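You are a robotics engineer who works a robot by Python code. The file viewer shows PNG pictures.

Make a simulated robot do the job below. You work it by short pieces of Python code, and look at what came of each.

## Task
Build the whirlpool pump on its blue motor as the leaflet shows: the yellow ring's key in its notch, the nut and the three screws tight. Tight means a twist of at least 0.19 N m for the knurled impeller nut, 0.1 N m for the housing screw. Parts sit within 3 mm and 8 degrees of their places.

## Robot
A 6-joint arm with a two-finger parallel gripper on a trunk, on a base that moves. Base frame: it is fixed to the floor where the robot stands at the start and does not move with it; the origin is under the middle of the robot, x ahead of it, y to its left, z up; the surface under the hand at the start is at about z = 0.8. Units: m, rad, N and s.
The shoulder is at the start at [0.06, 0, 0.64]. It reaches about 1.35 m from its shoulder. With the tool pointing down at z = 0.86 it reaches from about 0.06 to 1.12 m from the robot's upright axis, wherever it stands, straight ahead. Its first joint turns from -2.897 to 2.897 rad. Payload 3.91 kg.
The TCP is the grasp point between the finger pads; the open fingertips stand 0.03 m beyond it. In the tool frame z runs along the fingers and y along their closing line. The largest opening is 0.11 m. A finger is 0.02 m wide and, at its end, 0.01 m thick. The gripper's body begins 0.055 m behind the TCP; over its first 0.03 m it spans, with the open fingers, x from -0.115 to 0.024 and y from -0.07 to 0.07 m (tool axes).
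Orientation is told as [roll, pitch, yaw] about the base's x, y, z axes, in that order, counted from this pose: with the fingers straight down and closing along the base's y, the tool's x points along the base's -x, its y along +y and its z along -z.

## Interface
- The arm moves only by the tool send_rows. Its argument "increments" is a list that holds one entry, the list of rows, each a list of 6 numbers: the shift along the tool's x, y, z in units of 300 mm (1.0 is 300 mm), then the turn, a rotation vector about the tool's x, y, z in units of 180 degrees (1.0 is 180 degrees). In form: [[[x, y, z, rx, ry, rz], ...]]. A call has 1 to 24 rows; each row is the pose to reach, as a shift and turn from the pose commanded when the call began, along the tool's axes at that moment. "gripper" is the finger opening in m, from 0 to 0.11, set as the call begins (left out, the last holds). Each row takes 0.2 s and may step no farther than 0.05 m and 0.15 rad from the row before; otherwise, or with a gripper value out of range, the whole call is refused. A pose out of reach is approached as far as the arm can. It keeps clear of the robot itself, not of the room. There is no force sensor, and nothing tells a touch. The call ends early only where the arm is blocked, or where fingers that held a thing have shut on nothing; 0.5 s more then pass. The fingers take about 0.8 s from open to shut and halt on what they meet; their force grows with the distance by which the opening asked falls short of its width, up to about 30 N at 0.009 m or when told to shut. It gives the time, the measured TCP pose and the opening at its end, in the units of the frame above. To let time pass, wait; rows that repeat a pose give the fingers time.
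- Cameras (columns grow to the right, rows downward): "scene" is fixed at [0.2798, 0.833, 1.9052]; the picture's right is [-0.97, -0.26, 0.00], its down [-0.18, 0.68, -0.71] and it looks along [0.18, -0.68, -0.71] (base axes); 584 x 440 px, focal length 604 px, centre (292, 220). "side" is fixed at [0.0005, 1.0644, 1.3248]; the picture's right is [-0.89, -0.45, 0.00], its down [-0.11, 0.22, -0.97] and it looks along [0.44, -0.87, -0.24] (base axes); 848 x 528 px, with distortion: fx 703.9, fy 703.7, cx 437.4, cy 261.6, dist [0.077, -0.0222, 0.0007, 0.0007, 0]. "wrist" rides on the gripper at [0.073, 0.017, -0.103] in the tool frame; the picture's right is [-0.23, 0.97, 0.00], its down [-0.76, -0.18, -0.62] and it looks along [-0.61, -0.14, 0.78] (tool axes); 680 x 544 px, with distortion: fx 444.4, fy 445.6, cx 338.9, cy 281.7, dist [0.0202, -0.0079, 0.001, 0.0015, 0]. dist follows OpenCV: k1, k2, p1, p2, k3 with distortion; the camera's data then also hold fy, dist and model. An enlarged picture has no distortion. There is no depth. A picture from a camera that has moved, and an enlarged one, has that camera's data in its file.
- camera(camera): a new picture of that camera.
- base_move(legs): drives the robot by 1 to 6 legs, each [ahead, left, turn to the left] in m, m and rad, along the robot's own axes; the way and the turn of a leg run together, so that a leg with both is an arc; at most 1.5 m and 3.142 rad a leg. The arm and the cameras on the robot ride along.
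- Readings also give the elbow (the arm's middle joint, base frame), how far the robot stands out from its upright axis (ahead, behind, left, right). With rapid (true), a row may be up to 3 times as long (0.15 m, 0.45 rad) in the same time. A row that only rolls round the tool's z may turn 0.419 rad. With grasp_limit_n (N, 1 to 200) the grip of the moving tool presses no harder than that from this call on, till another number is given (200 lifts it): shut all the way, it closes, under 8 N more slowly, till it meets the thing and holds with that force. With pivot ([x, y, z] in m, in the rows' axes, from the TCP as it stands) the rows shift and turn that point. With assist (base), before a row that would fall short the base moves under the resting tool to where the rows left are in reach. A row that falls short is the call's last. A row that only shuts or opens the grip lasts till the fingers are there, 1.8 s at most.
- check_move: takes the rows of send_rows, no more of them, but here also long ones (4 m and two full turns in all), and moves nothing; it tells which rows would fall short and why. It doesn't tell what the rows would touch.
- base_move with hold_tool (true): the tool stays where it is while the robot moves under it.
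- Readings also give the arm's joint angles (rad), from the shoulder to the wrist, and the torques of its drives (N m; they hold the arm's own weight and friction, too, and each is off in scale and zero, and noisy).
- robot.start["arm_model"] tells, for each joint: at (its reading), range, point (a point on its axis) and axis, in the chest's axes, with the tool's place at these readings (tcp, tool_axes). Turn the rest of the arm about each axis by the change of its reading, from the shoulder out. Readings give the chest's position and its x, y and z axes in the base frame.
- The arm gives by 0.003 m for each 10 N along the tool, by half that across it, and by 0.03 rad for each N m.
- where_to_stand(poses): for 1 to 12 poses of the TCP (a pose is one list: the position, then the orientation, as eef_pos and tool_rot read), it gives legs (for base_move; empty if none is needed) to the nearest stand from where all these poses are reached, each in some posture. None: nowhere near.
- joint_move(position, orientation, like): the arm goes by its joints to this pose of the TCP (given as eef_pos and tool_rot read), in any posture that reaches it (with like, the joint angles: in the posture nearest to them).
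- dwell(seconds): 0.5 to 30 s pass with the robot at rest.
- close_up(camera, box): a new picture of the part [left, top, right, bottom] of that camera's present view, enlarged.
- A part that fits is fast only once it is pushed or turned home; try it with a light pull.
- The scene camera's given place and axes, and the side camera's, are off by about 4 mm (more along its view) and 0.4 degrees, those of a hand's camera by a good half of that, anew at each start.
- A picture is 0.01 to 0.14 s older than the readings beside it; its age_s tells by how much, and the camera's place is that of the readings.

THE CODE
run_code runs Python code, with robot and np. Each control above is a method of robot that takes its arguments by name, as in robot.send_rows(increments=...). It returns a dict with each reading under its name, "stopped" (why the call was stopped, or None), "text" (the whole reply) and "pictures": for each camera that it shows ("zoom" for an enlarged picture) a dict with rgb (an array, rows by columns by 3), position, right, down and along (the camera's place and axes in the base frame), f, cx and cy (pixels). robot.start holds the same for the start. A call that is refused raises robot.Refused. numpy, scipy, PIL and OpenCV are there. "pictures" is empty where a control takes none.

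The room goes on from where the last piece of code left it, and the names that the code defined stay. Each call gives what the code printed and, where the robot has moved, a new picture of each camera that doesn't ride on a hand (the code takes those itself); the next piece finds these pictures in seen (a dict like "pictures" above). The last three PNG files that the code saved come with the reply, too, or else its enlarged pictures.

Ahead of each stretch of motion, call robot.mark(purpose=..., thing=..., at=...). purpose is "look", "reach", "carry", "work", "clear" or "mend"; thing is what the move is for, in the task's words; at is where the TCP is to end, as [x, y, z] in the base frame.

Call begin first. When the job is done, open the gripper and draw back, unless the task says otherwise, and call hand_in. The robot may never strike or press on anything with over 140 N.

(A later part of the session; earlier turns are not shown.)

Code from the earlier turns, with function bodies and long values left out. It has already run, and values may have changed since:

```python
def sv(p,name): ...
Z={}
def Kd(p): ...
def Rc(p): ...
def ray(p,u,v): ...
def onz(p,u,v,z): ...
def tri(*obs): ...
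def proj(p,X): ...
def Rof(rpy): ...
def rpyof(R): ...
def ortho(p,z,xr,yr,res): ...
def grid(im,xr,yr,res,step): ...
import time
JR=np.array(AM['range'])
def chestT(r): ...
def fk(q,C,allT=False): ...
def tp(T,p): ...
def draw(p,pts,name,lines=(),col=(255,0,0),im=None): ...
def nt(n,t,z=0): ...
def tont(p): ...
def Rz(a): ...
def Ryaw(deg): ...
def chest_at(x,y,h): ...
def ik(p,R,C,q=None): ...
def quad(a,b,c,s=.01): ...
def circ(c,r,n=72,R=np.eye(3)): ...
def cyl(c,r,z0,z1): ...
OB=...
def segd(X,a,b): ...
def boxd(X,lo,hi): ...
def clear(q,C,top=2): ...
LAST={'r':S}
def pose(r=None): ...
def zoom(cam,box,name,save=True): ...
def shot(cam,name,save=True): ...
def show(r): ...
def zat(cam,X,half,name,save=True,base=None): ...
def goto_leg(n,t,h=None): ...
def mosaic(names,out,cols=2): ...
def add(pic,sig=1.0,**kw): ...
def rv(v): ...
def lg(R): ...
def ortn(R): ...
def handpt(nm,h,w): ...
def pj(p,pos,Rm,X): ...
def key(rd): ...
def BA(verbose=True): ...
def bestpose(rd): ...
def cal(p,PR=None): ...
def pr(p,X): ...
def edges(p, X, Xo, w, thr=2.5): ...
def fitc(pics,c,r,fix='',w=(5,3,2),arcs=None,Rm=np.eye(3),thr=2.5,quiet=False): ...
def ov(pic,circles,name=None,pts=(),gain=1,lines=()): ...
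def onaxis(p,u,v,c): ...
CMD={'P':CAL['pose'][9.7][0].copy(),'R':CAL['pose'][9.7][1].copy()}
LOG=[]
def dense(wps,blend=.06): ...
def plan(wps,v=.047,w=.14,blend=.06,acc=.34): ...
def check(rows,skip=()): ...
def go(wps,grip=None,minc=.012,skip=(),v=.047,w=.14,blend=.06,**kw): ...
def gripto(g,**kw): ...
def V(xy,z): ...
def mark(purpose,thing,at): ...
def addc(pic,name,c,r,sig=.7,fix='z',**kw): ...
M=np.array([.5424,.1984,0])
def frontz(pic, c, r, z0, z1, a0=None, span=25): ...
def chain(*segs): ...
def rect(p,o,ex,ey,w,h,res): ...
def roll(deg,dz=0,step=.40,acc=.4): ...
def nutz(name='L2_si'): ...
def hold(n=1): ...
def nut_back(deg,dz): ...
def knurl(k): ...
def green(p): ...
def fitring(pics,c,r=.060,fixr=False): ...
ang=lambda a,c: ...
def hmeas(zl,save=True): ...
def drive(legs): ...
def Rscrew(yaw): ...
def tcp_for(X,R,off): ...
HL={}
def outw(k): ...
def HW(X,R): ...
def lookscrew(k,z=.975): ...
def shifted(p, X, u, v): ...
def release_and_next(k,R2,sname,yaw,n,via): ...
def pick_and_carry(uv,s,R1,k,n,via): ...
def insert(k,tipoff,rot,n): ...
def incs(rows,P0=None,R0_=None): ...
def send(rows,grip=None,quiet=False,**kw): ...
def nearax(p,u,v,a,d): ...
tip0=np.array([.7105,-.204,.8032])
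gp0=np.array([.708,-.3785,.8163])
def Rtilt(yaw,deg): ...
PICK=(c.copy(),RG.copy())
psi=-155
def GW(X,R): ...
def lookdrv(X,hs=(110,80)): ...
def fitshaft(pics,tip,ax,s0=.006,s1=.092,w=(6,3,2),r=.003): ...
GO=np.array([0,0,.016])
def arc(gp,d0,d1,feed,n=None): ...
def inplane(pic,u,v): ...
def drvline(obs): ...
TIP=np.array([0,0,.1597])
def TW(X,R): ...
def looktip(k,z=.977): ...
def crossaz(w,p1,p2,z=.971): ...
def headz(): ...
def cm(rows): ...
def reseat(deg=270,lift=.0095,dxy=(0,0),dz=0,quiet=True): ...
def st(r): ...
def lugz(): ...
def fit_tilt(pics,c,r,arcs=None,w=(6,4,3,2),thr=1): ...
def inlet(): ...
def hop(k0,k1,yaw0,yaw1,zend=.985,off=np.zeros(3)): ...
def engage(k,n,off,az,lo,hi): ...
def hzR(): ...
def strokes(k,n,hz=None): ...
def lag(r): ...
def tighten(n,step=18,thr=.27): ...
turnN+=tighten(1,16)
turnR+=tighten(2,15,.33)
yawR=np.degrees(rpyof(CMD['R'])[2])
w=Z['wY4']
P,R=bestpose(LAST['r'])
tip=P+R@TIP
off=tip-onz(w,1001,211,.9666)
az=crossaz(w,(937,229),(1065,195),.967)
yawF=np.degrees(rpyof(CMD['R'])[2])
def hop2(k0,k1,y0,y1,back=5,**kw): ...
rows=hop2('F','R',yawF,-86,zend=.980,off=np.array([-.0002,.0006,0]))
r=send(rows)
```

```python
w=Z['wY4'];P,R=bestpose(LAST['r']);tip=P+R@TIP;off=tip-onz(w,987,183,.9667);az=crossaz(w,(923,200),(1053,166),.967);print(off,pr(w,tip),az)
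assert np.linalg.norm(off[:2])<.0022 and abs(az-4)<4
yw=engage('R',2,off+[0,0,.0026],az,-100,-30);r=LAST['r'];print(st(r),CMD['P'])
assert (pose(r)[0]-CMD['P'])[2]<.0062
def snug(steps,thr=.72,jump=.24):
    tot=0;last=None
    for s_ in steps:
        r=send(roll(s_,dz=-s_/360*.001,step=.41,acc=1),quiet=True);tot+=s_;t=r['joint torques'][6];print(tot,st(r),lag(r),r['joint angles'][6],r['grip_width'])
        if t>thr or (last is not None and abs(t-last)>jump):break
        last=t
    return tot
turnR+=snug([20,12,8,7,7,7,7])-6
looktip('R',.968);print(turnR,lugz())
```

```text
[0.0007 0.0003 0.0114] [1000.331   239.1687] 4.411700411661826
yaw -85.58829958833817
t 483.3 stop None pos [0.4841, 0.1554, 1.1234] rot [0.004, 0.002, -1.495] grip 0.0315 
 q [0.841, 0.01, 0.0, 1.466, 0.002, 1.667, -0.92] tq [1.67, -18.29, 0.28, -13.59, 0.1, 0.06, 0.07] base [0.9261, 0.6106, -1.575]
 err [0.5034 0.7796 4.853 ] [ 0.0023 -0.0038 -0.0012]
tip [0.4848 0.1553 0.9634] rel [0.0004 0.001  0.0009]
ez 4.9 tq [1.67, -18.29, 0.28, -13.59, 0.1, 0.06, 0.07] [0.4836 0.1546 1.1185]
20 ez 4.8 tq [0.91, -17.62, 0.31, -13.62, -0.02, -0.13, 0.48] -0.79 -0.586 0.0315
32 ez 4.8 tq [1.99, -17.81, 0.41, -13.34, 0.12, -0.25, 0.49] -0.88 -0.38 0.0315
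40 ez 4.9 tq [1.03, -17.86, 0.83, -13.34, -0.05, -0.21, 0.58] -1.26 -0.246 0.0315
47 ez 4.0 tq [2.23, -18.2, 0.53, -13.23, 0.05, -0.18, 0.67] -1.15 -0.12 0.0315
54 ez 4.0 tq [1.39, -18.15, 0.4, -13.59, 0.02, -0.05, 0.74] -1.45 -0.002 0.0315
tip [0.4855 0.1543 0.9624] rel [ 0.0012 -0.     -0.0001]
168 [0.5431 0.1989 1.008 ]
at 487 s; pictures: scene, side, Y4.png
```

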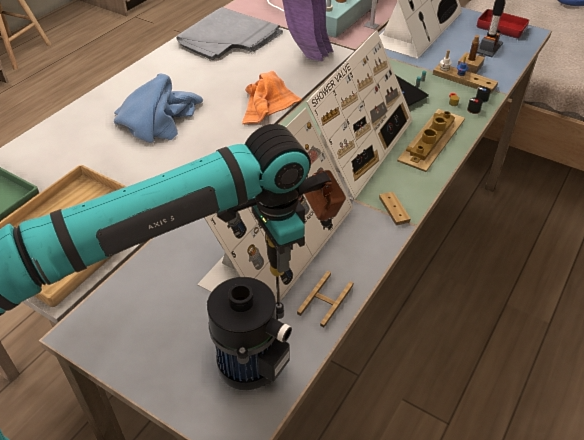

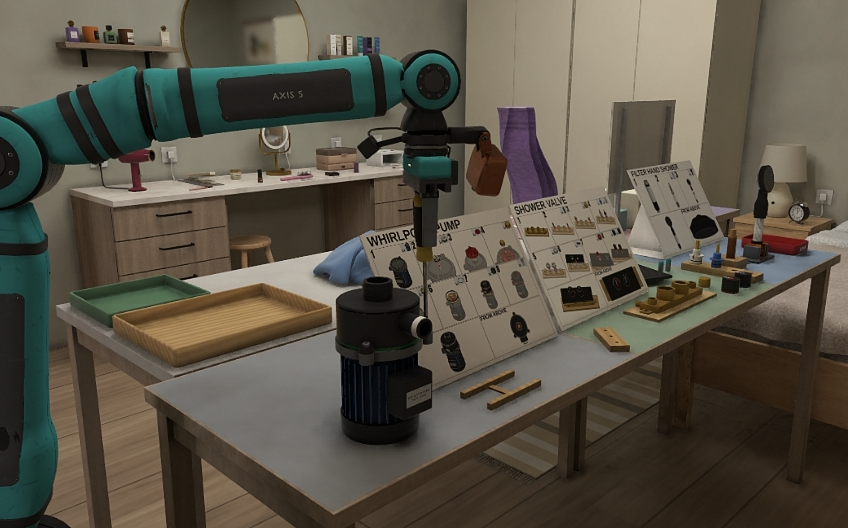

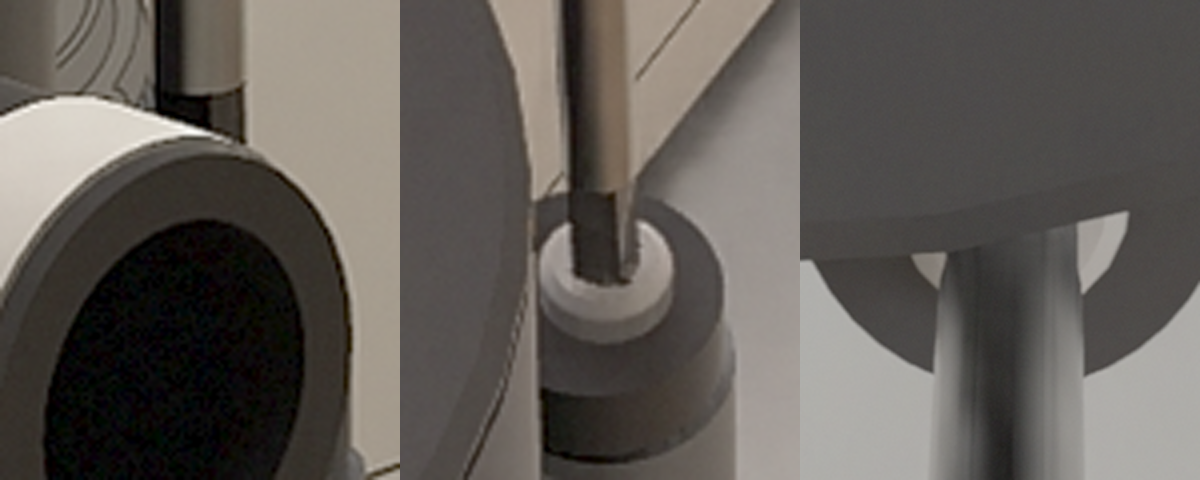

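```python
zat('scene',V(M,.9),70,'mot0',False)
turnR+=snug([5,3.5,3,3,3],thr=1.1,jump=.2)
looktip('R',.968);print(turnR,lugz());shot('wrist','wR3');zat('scene',V(M,.9),70,'mot1',False)
mosaic([np.asarray(Z[n]['rgb']) for n in('mot0','mot1')],'cmp.png',2)
```

```text
5 ez 4.9 tq [1.44, -17.71, 0.45, -13.15, -0.11, -0.19, 0.79] -1.69 0.079 0.0315
8.5 ez 4.9 tq [1.85, -17.78, 0.56, -13.64, -0.05, -0.08, 0.82] -1.53 0.143 0.0315
11.5 ez 4.9 tq [0.72, -17.19, 0.56, -13.76, 0.21, -0.22, 0.87] -1.43 0.197 0.0315
14.5 ez 4.9 tq [1.7, -17.5, 0.71, -13.3, 0.04, -0.14, 0.87] -1.57 0.246 0.0315
17.5 ez 5.0 tq [2.38, -17.38, 0.49, -13.68, -0.16, -0.41, 0.91] -1.82 0.295 0.0315
tip [0.4848 0.1541 0.963 ] rel [ 0.0004 -0.0002  0.0005]
185.5 [0.5431 0.1988 1.008 ]
at 491 s; pictures: scene, side, Y4.png, wR3.png, cmp.png
```

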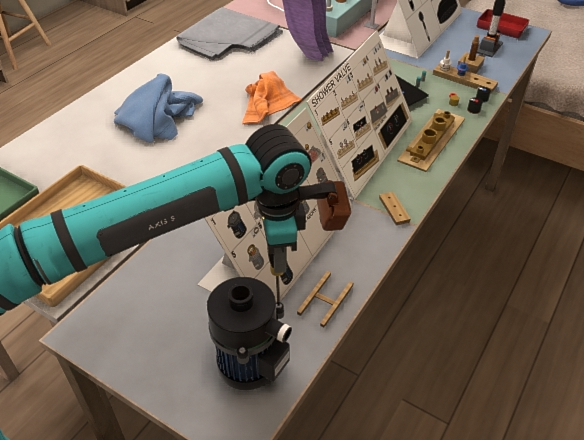

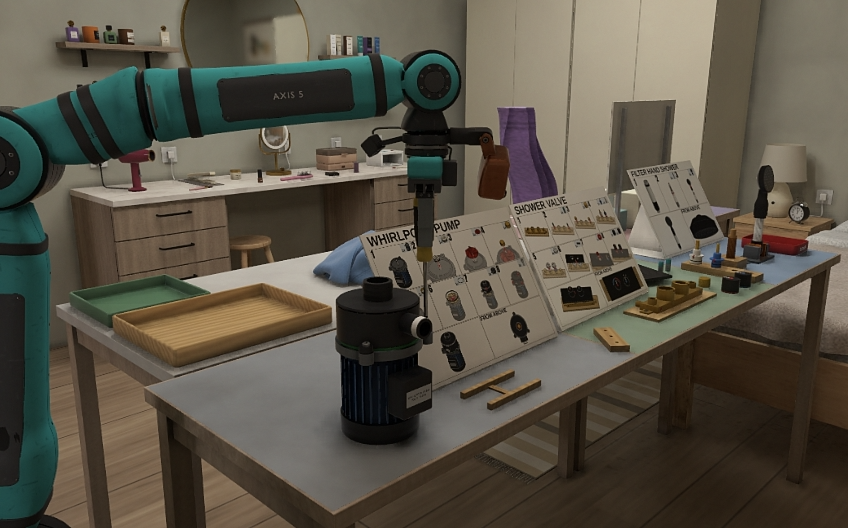

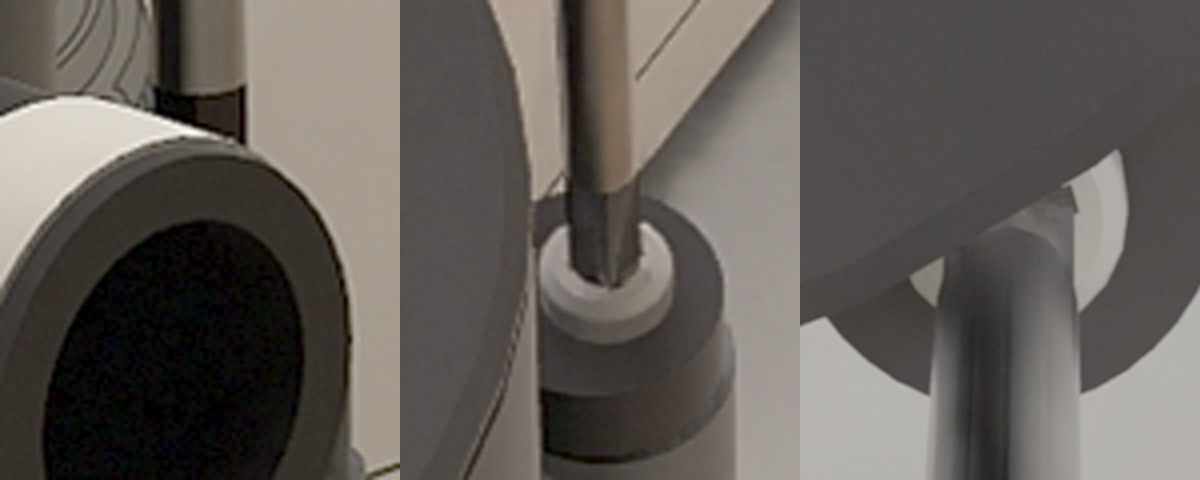

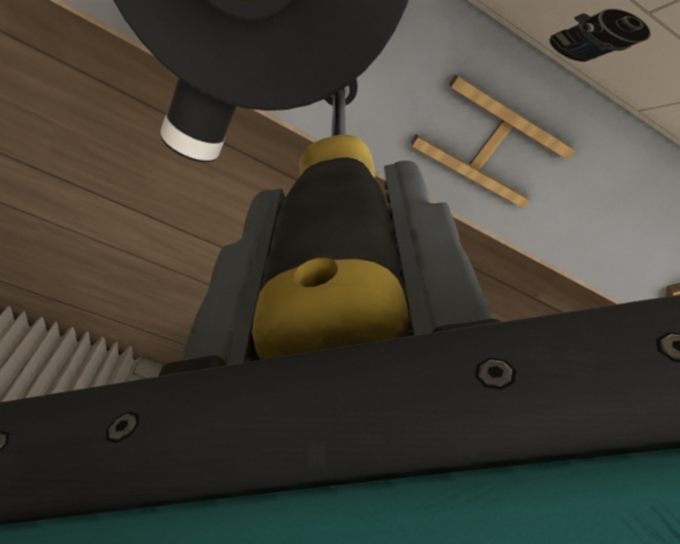

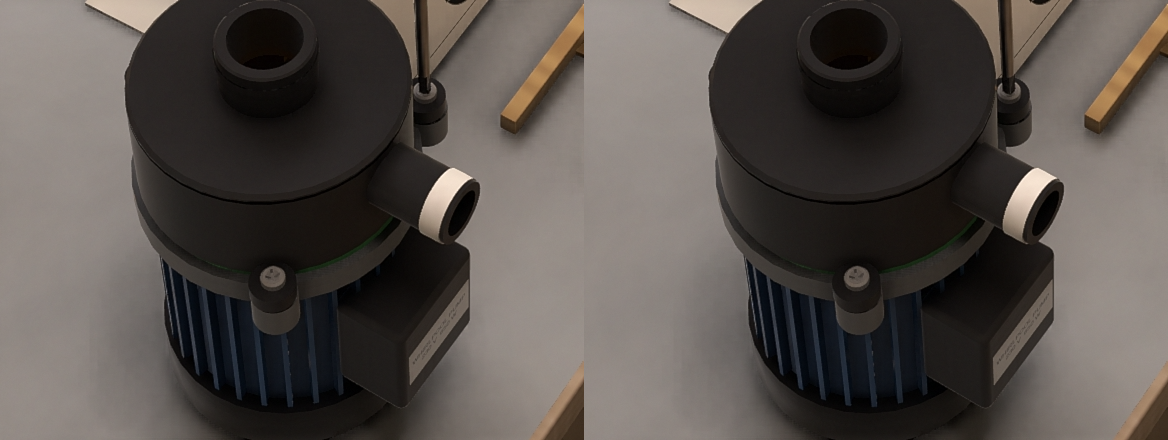

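```python
zoom('side',[425,325,485,380],'L1');zoom('side',[470,262,540,315],'L2');zat('side',V(M,.955),60,'s2',False)
def br(n,g=.55): 
    im=np.asarray(Z[n]['rgb'],float);return (255*(im/255)**g)
for n in('L1','L2','s2'): mosaic([br(n)],n+'b.png',1)
```

```text
at 491 s; pictures: L1b.png, L2b.png, s2b.png
```

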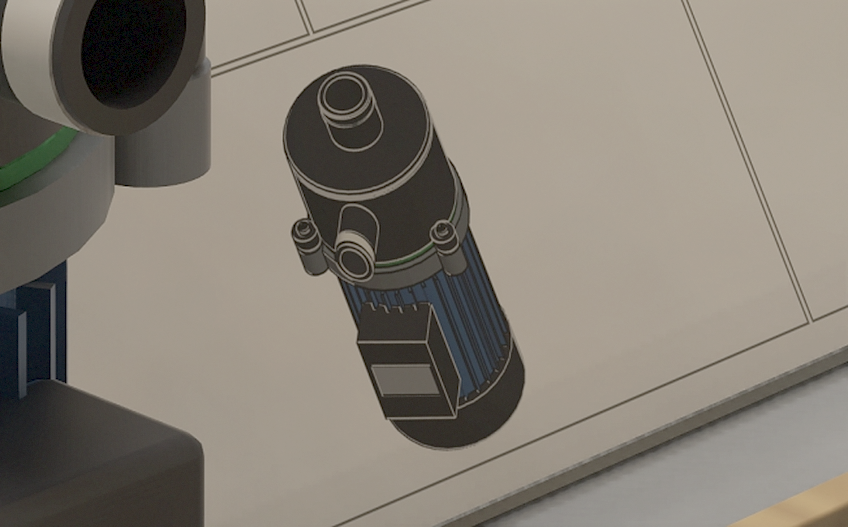

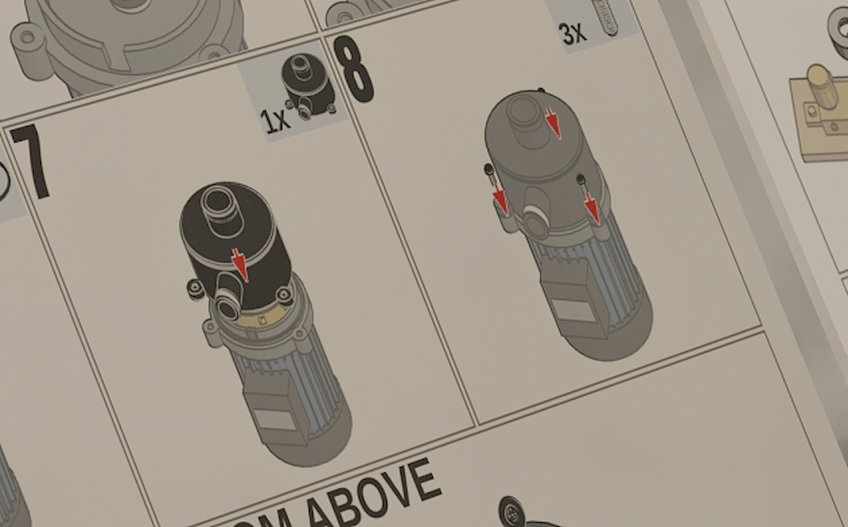

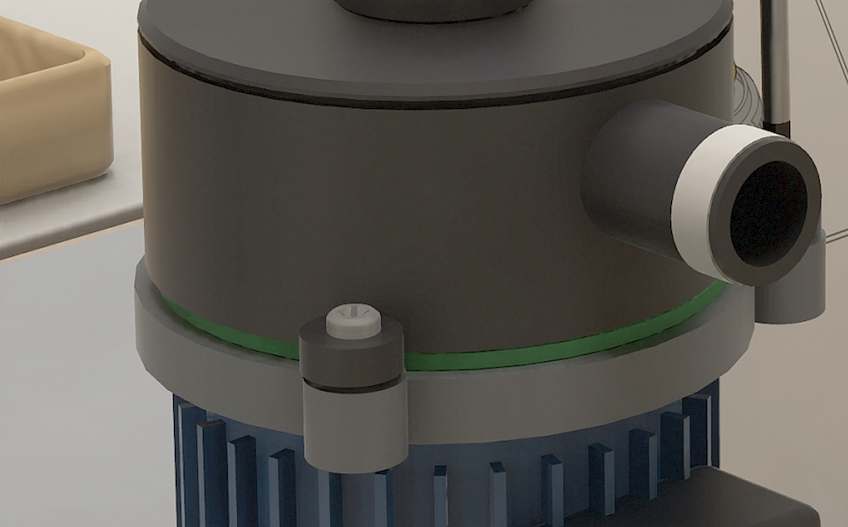

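```python
yawR=np.degrees(rpyof(CMD['R'])[2]);print(yawR)
rows=hop2('R','N',yawR,-151,back=6,zend=.980,off=np.array([-.0004,0,0]));check(rows)
mark('reach','housing screw 1',rows[-1][0])
r=send(rows);k='N';looktip('N',.972)
```

```text
-157.08829958833815
rows 15 limit margin 0.19 q end [ 0.96 -0.15  0.    1.6  -0.    1.69  0.1 ] [(0.137, ('body', 'motor')), (0.145, ('brown', 'motor')), (0.172, ('cam', 'motor'))]
t 494.1 stop None pos [0.5211, 0.2679, 1.1393] rot [-0.001, -0.002, -2.635] grip 0.0315 
 q [0.96, -0.152, 0.0, 1.6, -0.002, 1.691, 0.099] tq [0.46, -16.96, 0.18, -20.73, 0.12, -0.13, 0.06] base [0.9261, 0.6106, -1.575]
 err [ 0.4584 -0.4356 -0.4   ] [-0.0001  0.0022  0.0004]
tip [0.5209 0.2679 0.9789] rel [-0.0001 -0.0005  0.0165]
at 494 s; pictures: scene, side, Y4.png
```

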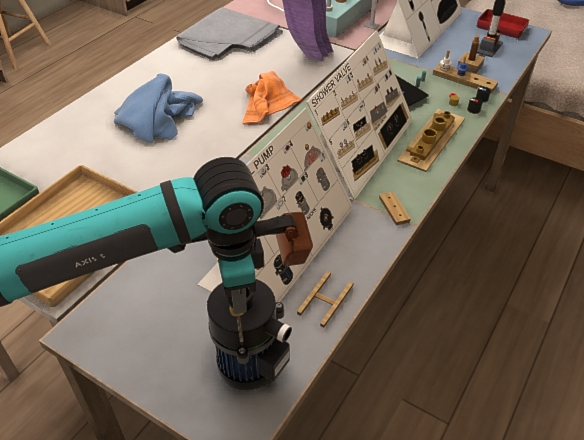

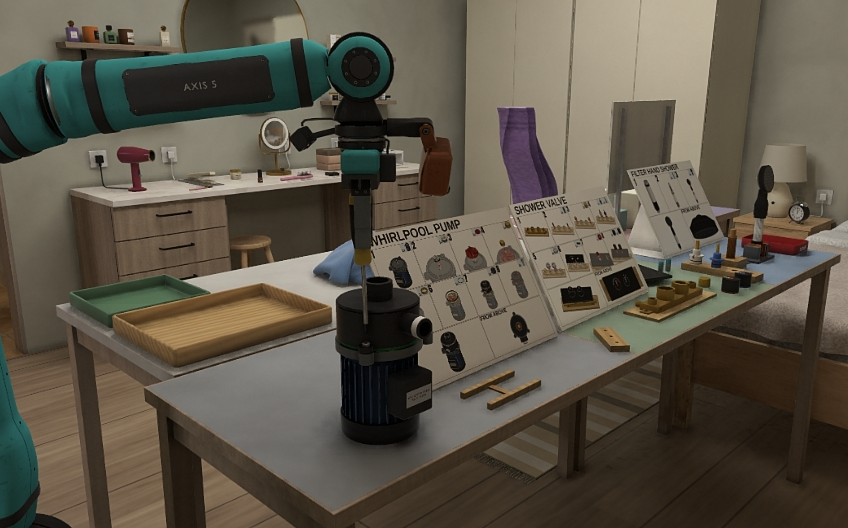

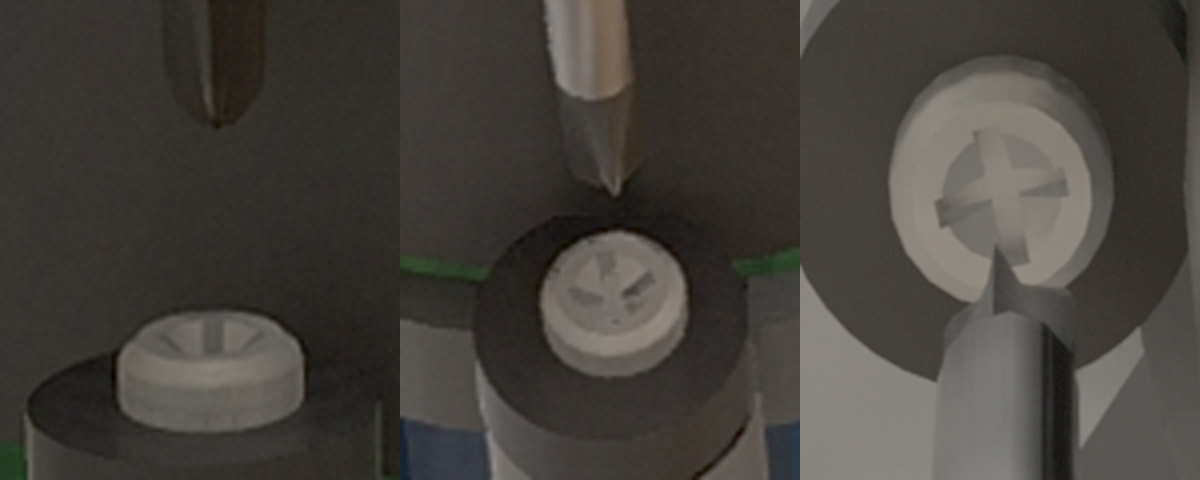

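```python
w=Z['wY4'];P,R=bestpose(LAST['r']);tip=P+R@TIP;off=tip-onz(w,1002,197,.9667);az=crossaz(w,(937,215),(1068,180),.967);print(off,pr(w,tip),az)
assert np.linalg.norm(off[:2])<.0022 and abs(az-29)<4
yw=engage('N',1,off+[0,0,.0022],az,-200,-120);r=LAST['r'];print(st(r),CMD['P'])
assert (pose(r)[0]-CMD['P'])[2]<.0062
turnN+=snug([16,12,10,8,7,6,5,5],thr=.88,jump=.22)-6
looktip('N',.968);print(turnN,lugz())
```

```text
[-0.0007 -0.0006  0.0122] [1008.331   288.7687] 30.132537356848346
yaw -149.86746264315167
t 496.4 stop None pos [0.5224, 0.2684, 1.123] rot [0.0, -0.006, -2.613] grip 0.0315 
 q [0.962, -0.161, 0.0, 1.637, 0.0, 1.658, 0.077] tq [0.94, -9.6, 0.42, -14.82, 0.07, 0.28, 0.09] base [0.9261, 0.6106, -1.575]
 err [ 1.1514 -0.4039  4.9379] [-0.003   0.0052  0.0027]
tip [0.5218 0.268  0.9634] rel [ 0.0008 -0.0003  0.0009]
ez 4.9 tq [0.94, -9.6, 0.42, -14.82, 0.07, 0.28, 0.09] [0.5212 0.2688 1.1181]
16 ez 4.9 tq [-0.15, -9.46, 0.77, -13.86, 0.43, 0.02, 0.38] -0.8 0.346 0.0315
28 ez 4.9 tq [1.65, -9.13, 0.75, -14.06, 0.12, 0.15, 0.46] -1.05 0.552 0.0315
38 ez 4.9 tq [0.83, -9.54, 0.51, -14.1, 0.04, 0.29, 0.53] -1.02 0.723 0.0315
46 ez 5.0 tq [1.66, -9.19, 0.46, -13.98, 0.19, 0.27, 0.6] -1.11 0.862 0.0315
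53 ez 5.0 tq [0.96, -9.4, 0.87, -14.32, -0.16, 0.02, 0.65] -1.18 0.984 0.0315
59 ez 5.0 tq [0.82, -9.19, 0.57, -14.14, 0.01, 0.34, 0.71] -1.39 1.086 0.0315
64 ez 5.0 tq [1.18, -9.24, 0.78, -14.35, -0.11, -0.01, 0.73] -1.58 1.168 0.0315
69 ez 5.0 tq [1.6, -9.79, 0.59, -14.0, -0.44, -0.05, 0.75] -1.42 1.26 0.0315
tip [0.5218 0.2675 0.9629] rel [ 0.0008 -0.0009  0.0004]
173 [0.543  0.1992 1.008 ]
at 503 s; pictures: scene, side, Y4.png
```

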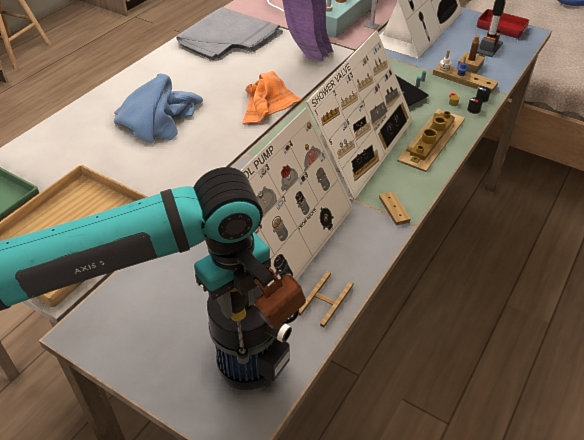

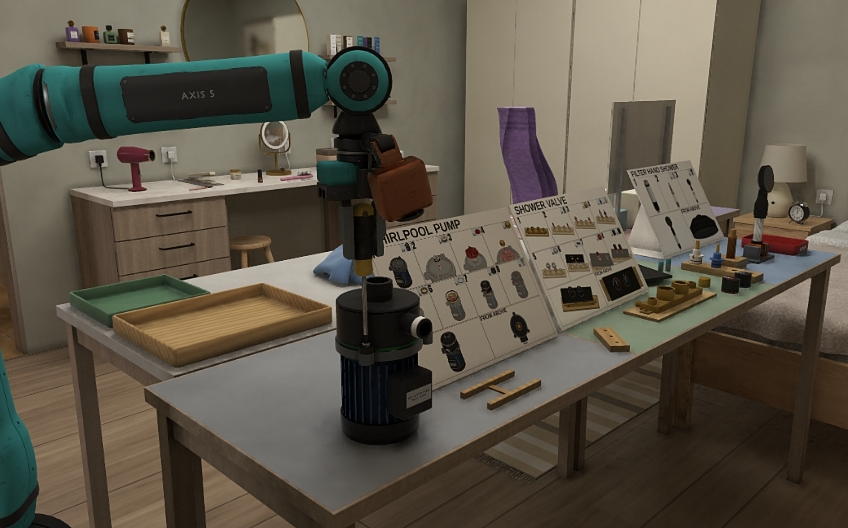

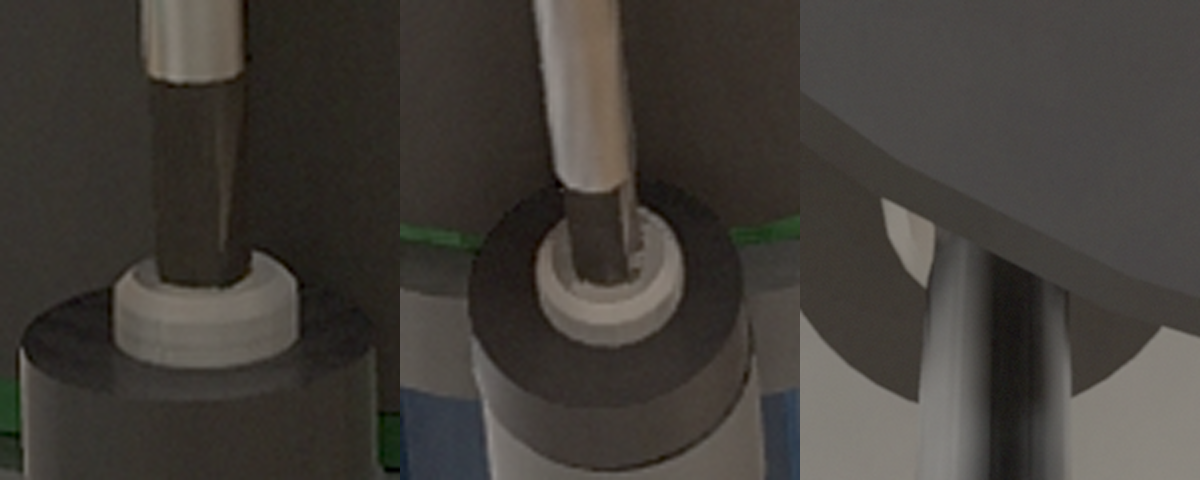

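```python
print(list(Z.keys()))
print(PICK,tip0,gp0,GO,psi)
for L in LOG:
    if L[1][1]<0.1 and L[1][0]>.66: print(L[0],L[1],np.degrees(rpyof(L[2])).round(0),L[3])
c=[(n,p) for n,p in Z.items() if p.get('cam')=='wrist' and p['position'][1]<0.1 and p['position'][0]>.62]
print([(n,np.round(p['position'],3),round(p['f'])) for n,p in c])
mosaic([np.asarray(p['rgb']) for n,p in c][:6],'old.png',3)
print(OB.keys())
```

```text
['m_sc', 'm_si', 'm_si2', 'y_sc', 'h_sc', 'h_si', 'i_sc', 'i_si', 'o_sc', 'o_si', 'g_si', 'g_sc', 'w0', 'l_si', 'l_sc', 'w1', 'ua_si', 'ua_sc', 'fa_si', 'wS', 'wS1', 'wS2', 'wS3', 'wA', 'wA1', 'wA2', 'wA3', 'gA_si', 'gA_sc', 'wB', 'wB1', 'wB2', 'wB3', 'wB4', 'gB_si', 'gB_sc', 'wC', 'wC1', 'wC2', 'gC_si', 'gC_sc', 'wfL', 'wfR', 'wD', 'wD1', 'gD_sc', 'y2_sc', 'h2_si', 'y3_sc', 'wE', 'wE1', 'wF', 'wF1', 'F_si', 'F_sc', 'wF2', 'wF3', 'gF_si', 'gF_sc', 'wG', 'G_si', 'G_sc', 'wH', 'wH1', 'wH2', 'wI', 'wI1', 'I_si', 'I_sc', 'wJ', 'J_si', 'J_sc', 'wK', 'wK1', 'wK2', 'wL', 'wL1', 'L_si', 'L_sc', 'L1_si', 'L2_si', 'wL2', 'wL3', 'wN0', 'wN1', 'wN2', 'wN3', 'wN4', 'wO', 'wO1', 'O_si', 'O_sc', 'wO2', 'wP', 'wP1', 'P_si', 'P_sc', 'wQ', 'wQ1', 'wQ2', 'Q_si', 'R_si', 'wR', 'wT', 'T_si', 'T_sc', 'wT1', 'wU', 'wU1', 'U_si', 'U_sc', 'wV', 'V_si', 'V_sc', 'wW', 'W_sc', 'W_si', 'wW1', 'wX', 'wX1', 'wX2', 'X_si', 'X_sc', 'wX3', 'X2_si', 'wY', 'Y_si', 'Y_sc', 'Y_si4', 'Y_sc4', 'wZ', 'wZ1', 'wZ2', 'wZ3', 'wZ4', 'D_si', 'D_sc', 'D2_si', 'D2_sc', 'wD0', 'wY4', 'sc', 'si', 'wr', 's1', 'N_after', 'R_after', 'mot0', 'wR3', 'mot1', 'L1', 'L2', 's2']
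(array([ 0.7066, -0.3785,  0.8338]), array([[ 0.0143,  0.9999,  0.    ],
       [ 0.9999, -0.0143,  0.    ],
       [ 0.    ,  0.    , -1.    ]])) [ 0.7105 -0.204   0.8032] [ 0.708  -0.3785  0.8163] [0.    0.    0.016] -155
12.9 [ 0.8223 -0.0171  0.865 ] [  0.   0. -90.] [ 0.8233 -0.0168  0.865 ]
14.6 [0.8602 0.0535 0.8335] [  0.   0. -90.] [0.8604 0.0537 0.8359]
15.2 [0.8602 0.0535 0.8335] [  0.   0. -90.] [0.8601 0.0538 0.8356]
43.3 [ 0.7631 -0.0099  0.86  ] [   0.    0. -100.] [ 0.7645 -0.0099  0.8626]
44.9 [ 0.7626 -0.0099  0.8312] [   0.    0. -100.] [ 0.763  -0.0086  0.8346]
46.5 [ 0.7626 -0.0099  0.8312] [   0.    0. -100.] [ 0.7627 -0.0083  0.8341]
116.1 [ 0.7802 -0.1125  0.872 ] [  0.   0. -90.] [ 0.7803 -0.1101  0.8737]
117.4 [ 0.7809 -0.1142  0.8467] [  0.   0. -90.] [ 0.782  -0.1121  0.8486]
118.3 [ 0.7809 -0.1142  0.8467] [  0.   0. -90.] [ 0.7819 -0.1125  0.8486]
231.2 [ 0.735 -0.225  1.   ] [  0.   0. -90.] [ 0.7346 -0.2248  1.0008]
233.2 [ 0.708  -0.3785  0.8758] [  0.   0. -91.] [ 0.7087 -0.3782  0.8759]
234.8 [ 0.7066 -0.3785  0.8338] [  0.   0. -91.] [ 0.7073 -0.3775  0.8336]
235.7 [ 0.7066 -0.3785  0.8338] [  0.   0. -91.] [ 0.7074 -0.3778  0.8336]
237.3 [ 0.7086 -0.3685  0.8788] [  0.   0. -91.] [ 0.71   -0.3692  0.8807]
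[('wK', array([0.794, 0.059, 0.963]), 444), ('wK1', array([0.794, 0.059, 0.963]), 1375), ('wK2', array([0.793, 0.058, 0.934]), 1376), ('wO', array([ 0.797, -0.038,  0.977]), 444), ('wO1', array([ 0.797, -0.038,  0.977]), 690), ('wO2', array([ 0.798, -0.042,  0.951]), 608), ('wZ', array([ 0.726, -0.306,  0.979]), 444), ('wZ1', array([ 0.752, -0.153,  1.102]), 1890), ('wZ2', array([ 0.752, -0.153,  1.102]), 2656), ('wZ3', array([ 0.725, -0.306,  0.936]), 444), ('wZ4', array([ 0.729, -0.296,  0.981]), 444)]
dict_keys(['table', 'leaflet', 'leaflet2', 'motor'])
at 503 s; pictures: none, as the robot has not moved
```

```python
for n in('wZ','wZ3','wZ1'): sv(Z[n],'old_'+n+'.png')
```

```text
at 503 s; pictures: old_wZ.png, old_wZ3.png, old_wZ1.png
```

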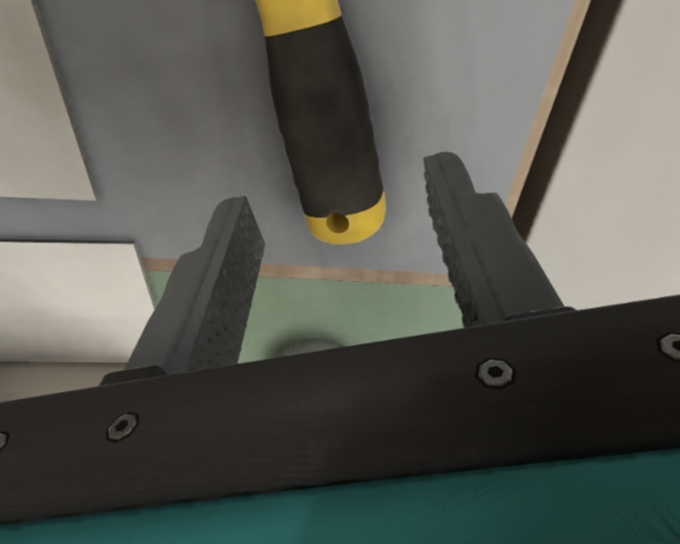

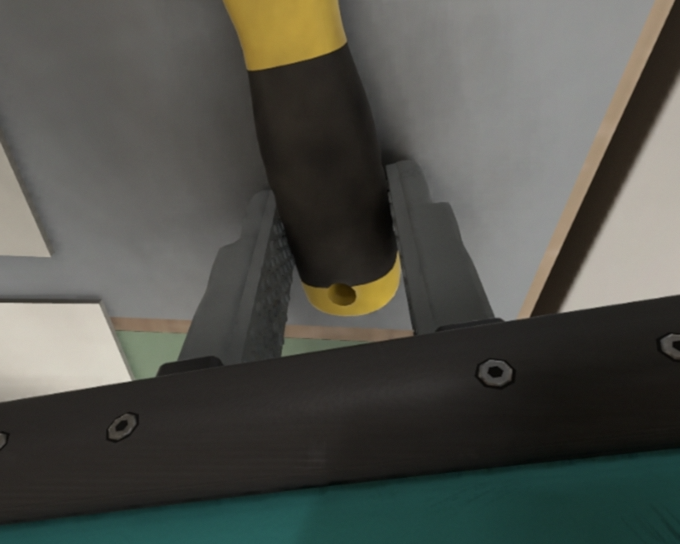

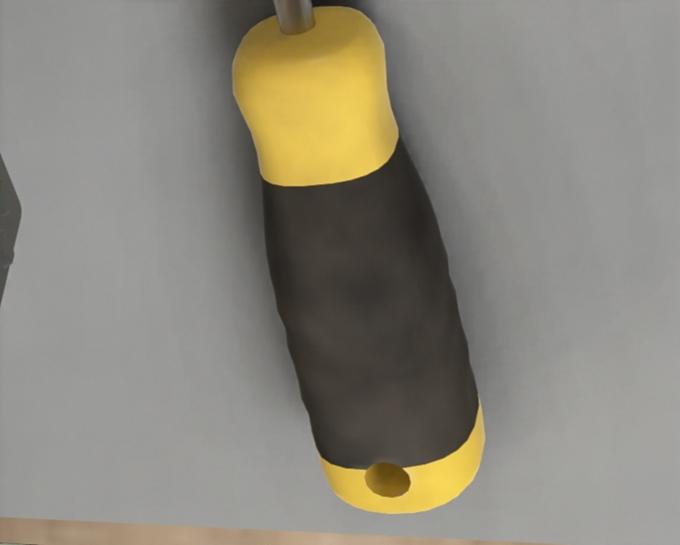

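```python
yawN=np.degrees(rpyof(CMD['R'])[2]);print(yawN)
PS=-90.8;L0=34;tipT=np.array([.7105,-.199,.8055])
GP=np.array([.003,0,.016]);S_=np.linalg.norm(TIP-GP)
x0=CMD['P']+CMD['R']@TIP
keep=dict(CMD);pre=[(CMD['P']+[0,0,.001],CMD['R']@rv([0,0,np.radians(-6)]))];CMD['P'],CMD['R']=pre[0];Ra=CMD['R'].copy()
rows=pre+plan([TW(V(x0,.99),Ra),TW(V(x0+outw('N')*.005,1.05),Ryaw(-205)),TW([.73,.19,1.06],Rtilt(-150,5)),TW([.77,-.01,1.0],Rtilt(-105,20)),TW(tipT+[.004,.015,.055],Rtilt(PS,L0)),TW(tipT,Rtilt(PS,L0))],v=.042,blend=[.008,.022,.08,.08,.04]);CMD.update(keep)
check(rows);rowsA=rows
def drvclear(rows): return sorted((round(segd(X,P+R@[0,0,-.04],P+R@TIP),3),n,i) for i,(P,R) in enumerate(rows) for n,X in OB.items() if n!='table' and i>3)[:4]
print(drvclear(rows));print(np.array([P+R@TIP for P,R in rows]))
def laydown(tip,n=15,aend=84.3):
    d=Ryaw(PS)[:,0];k_=np.arange(n);sp=np.minimum(1,np.minimum((k_+1)*.4,(n-k_-.3)*.4));s=np.cumsum(sp)/sp.sum();out=[]
    for x in s:
        a=np.radians(L0-1.2+(aend-L0+1.2)*x);R=Rtilt(PS,L0*(1-x));t=tip-[0,0,.002*min(1,4*x)]
        G=t+S_*(-np.sin(a)*d+[0,0,np.cos(a)]);out.append((G-R@GP,R))
    return out
rowsB=laydown(tipT);check(rowsA+rowsB);print(np.array([P for P,R in rowsB]))
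```

```text
141.13253735684833
rows 26 limit margin -0.22 q end [ 0.22  0.74  0.    0.8  -0.14  2.18 -0.26] [(0.018, ('upper', 'table')), (0.056, ('body', 'leaflet')), (0.068, ('elbow', 'leaflet'))]
[(np.float64(0.04), 'motor', 4), (np.float64(0.041), 'motor', 5), (np.float64(0.045), 'motor', 6), (np.float64(0.058), 'leaflet', 25)]
[[ 0.5212  0.2688  0.9592]
 [ 0.5212  0.2688  0.9734]
 [ 0.521   0.2697  1.0017]
 [ 0.5232  0.2715  1.042 ]
 [ 0.5496  0.2611  1.0513]
 [ 0.5803  0.2485  1.0527]
 [ 0.6109  0.2362  1.0542]
 [ 0.6413  0.2242  1.0556]
 [ 0.6711  0.2118  1.0567]
 [ 0.6979  0.1962  1.0561]
 [ 0.7207  0.1763  1.053 ]
 [ 0.738   0.1512  1.0471]
 [ 0.7482  0.1203  1.0379]
 [ 0.7551  0.0881  1.0281]
 [ 0.761   0.0559  1.0186]
 [ 0.7648  0.0239  1.0078]
 [ 0.7645 -0.0073  0.9934]
 [ 0.7605 -0.0371  0.9754]
 [ 0.7533 -0.065   0.9544]
 [ 0.7447 -0.0921  0.9324]
 [ 0.7359 -0.1194  0.9106]
 [ 0.7269 -0.147   0.889 ]
 [ 0.7182 -0.1734  0.8652]
 [ 0.7129 -0.1902  0.8352]
 [ 0.7111 -0.1968  0.8137]
 [ 0.7105 -0.199   0.8055]]
rows 41 limit margin -0.22 q end [ 0.23  0.61  0.    1.16 -0.    1.38 -0.22] [(0.018, ('upper', 'table')), (0.056, ('body', 'leaflet')), (0.068, ('elbow', 'leaflet'))]
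[[ 0.7092 -0.2913  0.9357]
 [ 0.7091 -0.2973  0.931 ]
 [ 0.709  -0.3043  0.9246]
 [ 0.7089 -0.3108  0.9177]
 [ 0.7089 -0.3169  0.9109]
 [ 0.7088 -0.3224  0.9036]
 [ 0.7087 -0.3274  0.8959]
 [ 0.7086 -0.3318  0.8879]
 [ 0.7086 -0.3356  0.8794]
 [ 0.7085 -0.3388  0.8707]
 [ 0.7085 -0.3413  0.8617]
 [ 0.7085 -0.3432  0.8524]
 [ 0.7085 -0.3445  0.843 ]
 [ 0.7085 -0.3449  0.8365]
 [ 0.7085 -0.345   0.8338]]
at 503 s; pictures: none, as the robot has not moved
```

```python
print(JR)
C=chestT(LAST['r']);d=Ryaw(PS)[:,0]
for ty in(-.199,-.185):
  for al in(15,20,25,30,40,50,65,84):
    o=[]
    for L in(0,8,14,18,22,26):
        a=np.radians(al);R=Rtilt(PS,L);G=np.array([.7105,ty,.803])+S_*(-np.sin(a)*d+[0,0,np.cos(a)]);q,e=ik(G-R@GP,R,C,np.array([.23,.61,0,1.16,0,1.38,-.22]))
        o.append('L%d J6 %.2f c %.3f'%(L,q[5],clear(q,C)[0][0]))
    print(ty,al,' | '.join(o))
```

```text
[[-2.8623  2.8623]
 [-1.4661  2.0595]
 [ 0.      0.    ]
 [ 0.0349  2.5656]
 [-2.8623  2.8623]
 [-2.0071  2.0071]
 [-3.002   3.002 ]]
-0.199 15 L0 J6 1.48 c 0.037 | L8 J6 1.64 c 0.042 | L14 J6 1.75 c 0.045 | L18 J6 1.83 c 0.048 | L22 J6 1.91 c 0.050 | L26 J6 1.98 c 0.053
-0.199 20 L0 J6 1.48 c 0.040 | L8 J6 1.64 c 0.045 | L14 J6 1.76 c 0.049 | L18 J6 1.84 c 0.051 | L22 J6 1.92 c 0.054 | L26 J6 1.99 c 0.056
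-0.199 25 L0 J6 1.48 c 0.044 | L8 J6 1.65 c 0.049 | L14 J6 1.77 c 0.052 | L18 J6 1.85 c 0.055 | L22 J6 1.93 c 0.057 | L26 J6 2.00 c 0.050
-0.199 30 L0 J6 1.48 c 0.049 | L8 J6 1.65 c 0.053 | L14 J6 1.77 c 0.057 | L18 J6 1.85 c 0.059 | L22 J6 1.93 c 0.052 | L26 J6 2.01 c 0.042
-0.199 40 L0 J6 1.48 c 0.060 | L8 J6 1.65 c 0.063 | L14 J6 1.77 c 0.058 | L18 J6 1.86 c 0.048 | L22 J6 1.94 c 0.038 | L26 J6 2.02 c 0.028
-0.199 50 L0 J6 1.47 c 0.071 | L8 J6 1.64 c 0.061 | L14 J6 1.77 c 0.046 | L18 J6 1.85 c 0.036 | L22 J6 1.94 c 0.026 | L26 J6 2.02 c 0.015
-0.199 65 L0 J6 1.44 c 0.067 | L8 J6 1.61 c 0.048 | L14 J6 1.74 c 0.033 | L18 J6 1.83 c 0.023 | L22 J6 1.92 c 0.012 | L26 J6 2.01 c 0.000
-0.199 84 L0 J6 1.38 c 0.058 | L8 J6 1.55 c 0.039 | L14 J6 1.68 c 0.024 | L18 J6 1.77 c 0.014 | L22 J6 1.86 c 0.003 | L26 J6 1.95 c -0.008
-0.185 15 L0 J6 1.46 c 0.033 | L8 J6 1.62 c 0.038 | L14 J6 1.74 c 0.041 | L18 J6 1.81 c 0.044 | L22 J6 1.89 c 0.046 | L26 J6 1.96 c 0.049
-0.185 20 L0 J6 1.47 c 0.036 | L8 J6 1.63 c 0.041 | L14 J6 1.74 c 0.045 | L18 J6 1.82 c 0.047 | L22 J6 1.90 c 0.050 | L26 J6 1.97 c 0.052
-0.185 25 L0 J6 1.47 c 0.040 | L8 J6 1.63 c 0.045 | L14 J6 1.75 c 0.048 | L18 J6 1.83 c 0.051 | L22 J6 1.91 c 0.054 | L26 J6 1.98 c 0.056
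-0.185 30 L0 J6 1.47 c 0.045 | L8 J6 1.63 c 0.049 | L14 J6 1.75 c 0.052 | L18 J6 1.83 c 0.055 | L22 J6 1.91 c 0.058 | L26 J6 1.99 c 0.052
-0.185 40 L0 J6 1.46 c 0.056 | L8 J6 1.63 c 0.059 | L14 J6 1.75 c 0.063 | L18 J6 1.84 c 0.057 | L22 J6 1.92 c 0.048 | L26 J6 2.00 c 0.038
-0.185 50 L0 J6 1.45 c 0.067 | L8 J6 1.62 c 0.070 | L14 J6 1.75 c 0.056 | L18 J6 1.83 c 0.046 | L22 J6 1.91 c 0.036 | L26 J6 1.99 c 0.026
-0.185 65 L0 J6 1.42 c 0.063 | L8 J6 1.59 c 0.057 | L14 J6 1.72 c 0.043 | L18 J6 1.81 c 0.033 | L22 J6 1.89 c 0.022 | L26 J6 1.97 c 0.012
-0.185 84 L0 J6 1.36 c 0.066 | L8 J6 1.53 c 0.048 | L14 J6 1.66 c 0.033 | L18 J6 1.75 c 0.023 | L22 J6 1.83 c 0.013 | L26 J6 1.92 c 0.003
at 503 s; pictures: none, as the robot has not moved
```

```python
L0=22;tipT=np.array([.7115,-.194,.806])
keep=dict(CMD);pre=[(CMD['P']+[0,0,.001],CMD['R']@rv([0,0,np.radians(-6)]))];CMD['P'],CMD['R']=pre[0];Ra=CMD['R'].copy()
rows=pre+plan([TW(V(x0,.995),Ra),TW(V(x0+outw('N')*.006,1.055),Ryaw(-205)),TW([.73,.19,1.06],Rtilt(-150,3)),TW([.77,-.01,1.0],Rtilt(-105,12)),TW(tipT+[.008,.015,.055],Rtilt(PS,L0-2)),TW(tipT,Rtilt(PS,L0))],v=.042,blend=[.008,.022,.08,.08,.04]);CMD.update(keep)
c=check(rows);print(drvclear(rows));rowsA=rows
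def laydown(tip,n=15,aend=84.3,sink=.0045):
    d=Ryaw(PS)[:,0];k_=np.arange(n);sp=np.minimum(1,np.minimum((k_+1)*.4,(n-k_-.3)*.4));s=np.cumsum(sp)/sp.sum();out=[]
    for x in s:
        a=np.radians(L0-1.2+(aend-L0+1.2)*x);y=np.clip((x-.08)/.92,0,1);y=.5*y+.5*y*y*(3-2*y);R=Rtilt(PS,L0*(1-y));t=tip-[0,0,sink*min(1,10*x)-.002*x]
        G=t+S_*(-np.sin(a)*d+[0,0,np.cos(a)]);out.append((G-R@GP,R))
    return out
rowsB=laydown(tipT);c=check(rowsA+rowsB);print(rowsB[-1][0])
assert c>.03
mark('carry','screwdriver',rowsB[-1][0])
r=send(rowsA);time.sleep(.4);shot('wrist','wE0');P,R=bestpose(r);print(P+R@TIP);zat('wrist',P+R@TIP,70,'wE1')
```

```text
rows 26 limit margin 0.06 q end [ 0.24  0.58  0.    1.02 -0.09  1.92 -0.24] [(0.048, ('body', 'leaflet')), (0.068, ('upper', 'table')), (0.089, ('brown', 'leaflet'))]
[(np.float64(0.042), 'motor', 5), (np.float64(0.044), 'motor', 4), (np.float64(0.046), 'motor', 6), (np.float64(0.055), 'motor', 7)]
rows 41 limit margin 0.06 q end [ 0.23  0.6   0.    1.17 -0.    1.37 -0.22] [(0.048, ('body', 'leaflet')), (0.051, ('upper', 'table')), (0.071, ('wr', 'leaflet'))]
[ 0.7095 -0.34    0.8338]
t 509.2 stop None pos [0.7128, -0.2527, 0.9523] rot [-0.002, 0.382, -1.582] grip 0.0315 
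 q [0.237, 0.557, 0.0, 1.042, -0.091, 1.909, -0.244] tq [1.1, -57.58, 0.28, -20.64, 0.12, 0.46, 0.09] base [0.9261, 0.6106, -1.575]
 err [ 2.1353  1.1188 -1.7713] [-0.0019  0.0019  0.0035]
[ 0.7133 -0.1938  0.8043]
at 509 s; pictures: scene, side, wE0.png, wE1.png
```

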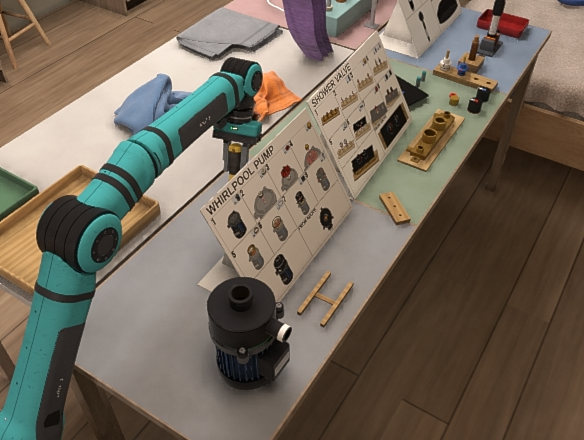

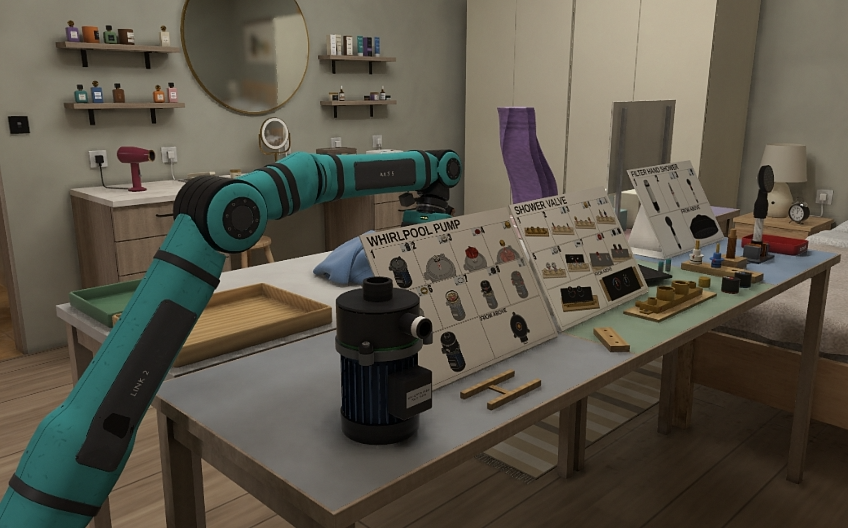

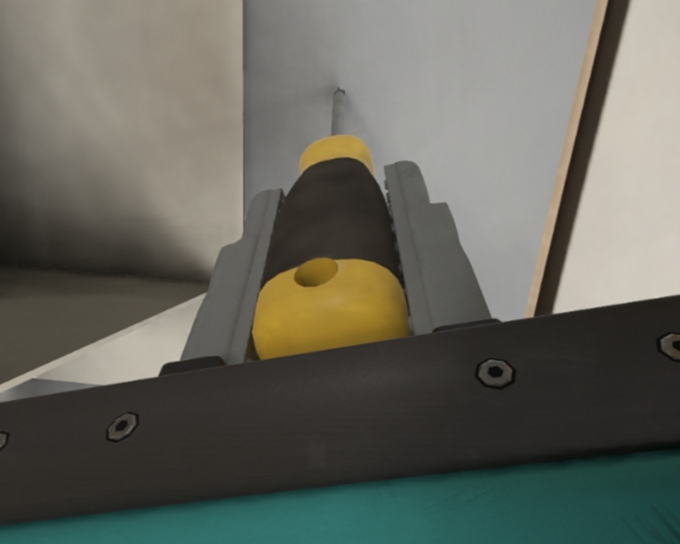

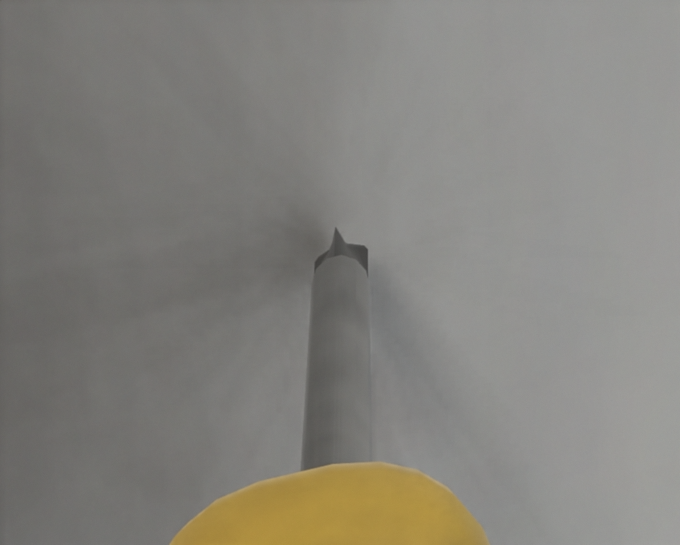

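```python
rowsB=laydown(tipT,sink=.0035,aend=84.6);print(rowsB[-1][0])
mark('carry','screwdriver',rowsB[-1][0])
r=send(hold(2)+rowsB,grip=0,grasp_limit_n=4);time.sleep(.4);shot('wrist','wE2');print(bestpose(r)[0])
```

```text
[ 0.7095 -0.3401  0.834 ]
t 513.3 stop None pos [0.7122, -0.3396, 0.8341] rot [0.004, 0.003, -1.58] grip 0.0319 
 q [0.236, 0.586, 0.0, 1.185, 0.003, 1.368, -0.23] tq [1.08, -59.83, 0.25, -20.83, 0.25, -0.12, 0.04] base [0.9261, 0.6106, -1.575]
 err [2.7398 0.4792 0.0737] [ 0.003  -0.004   0.0048]
[ 0.712  -0.3404  0.833 ]
at 513 s; pictures: scene, side, wE2.png
```

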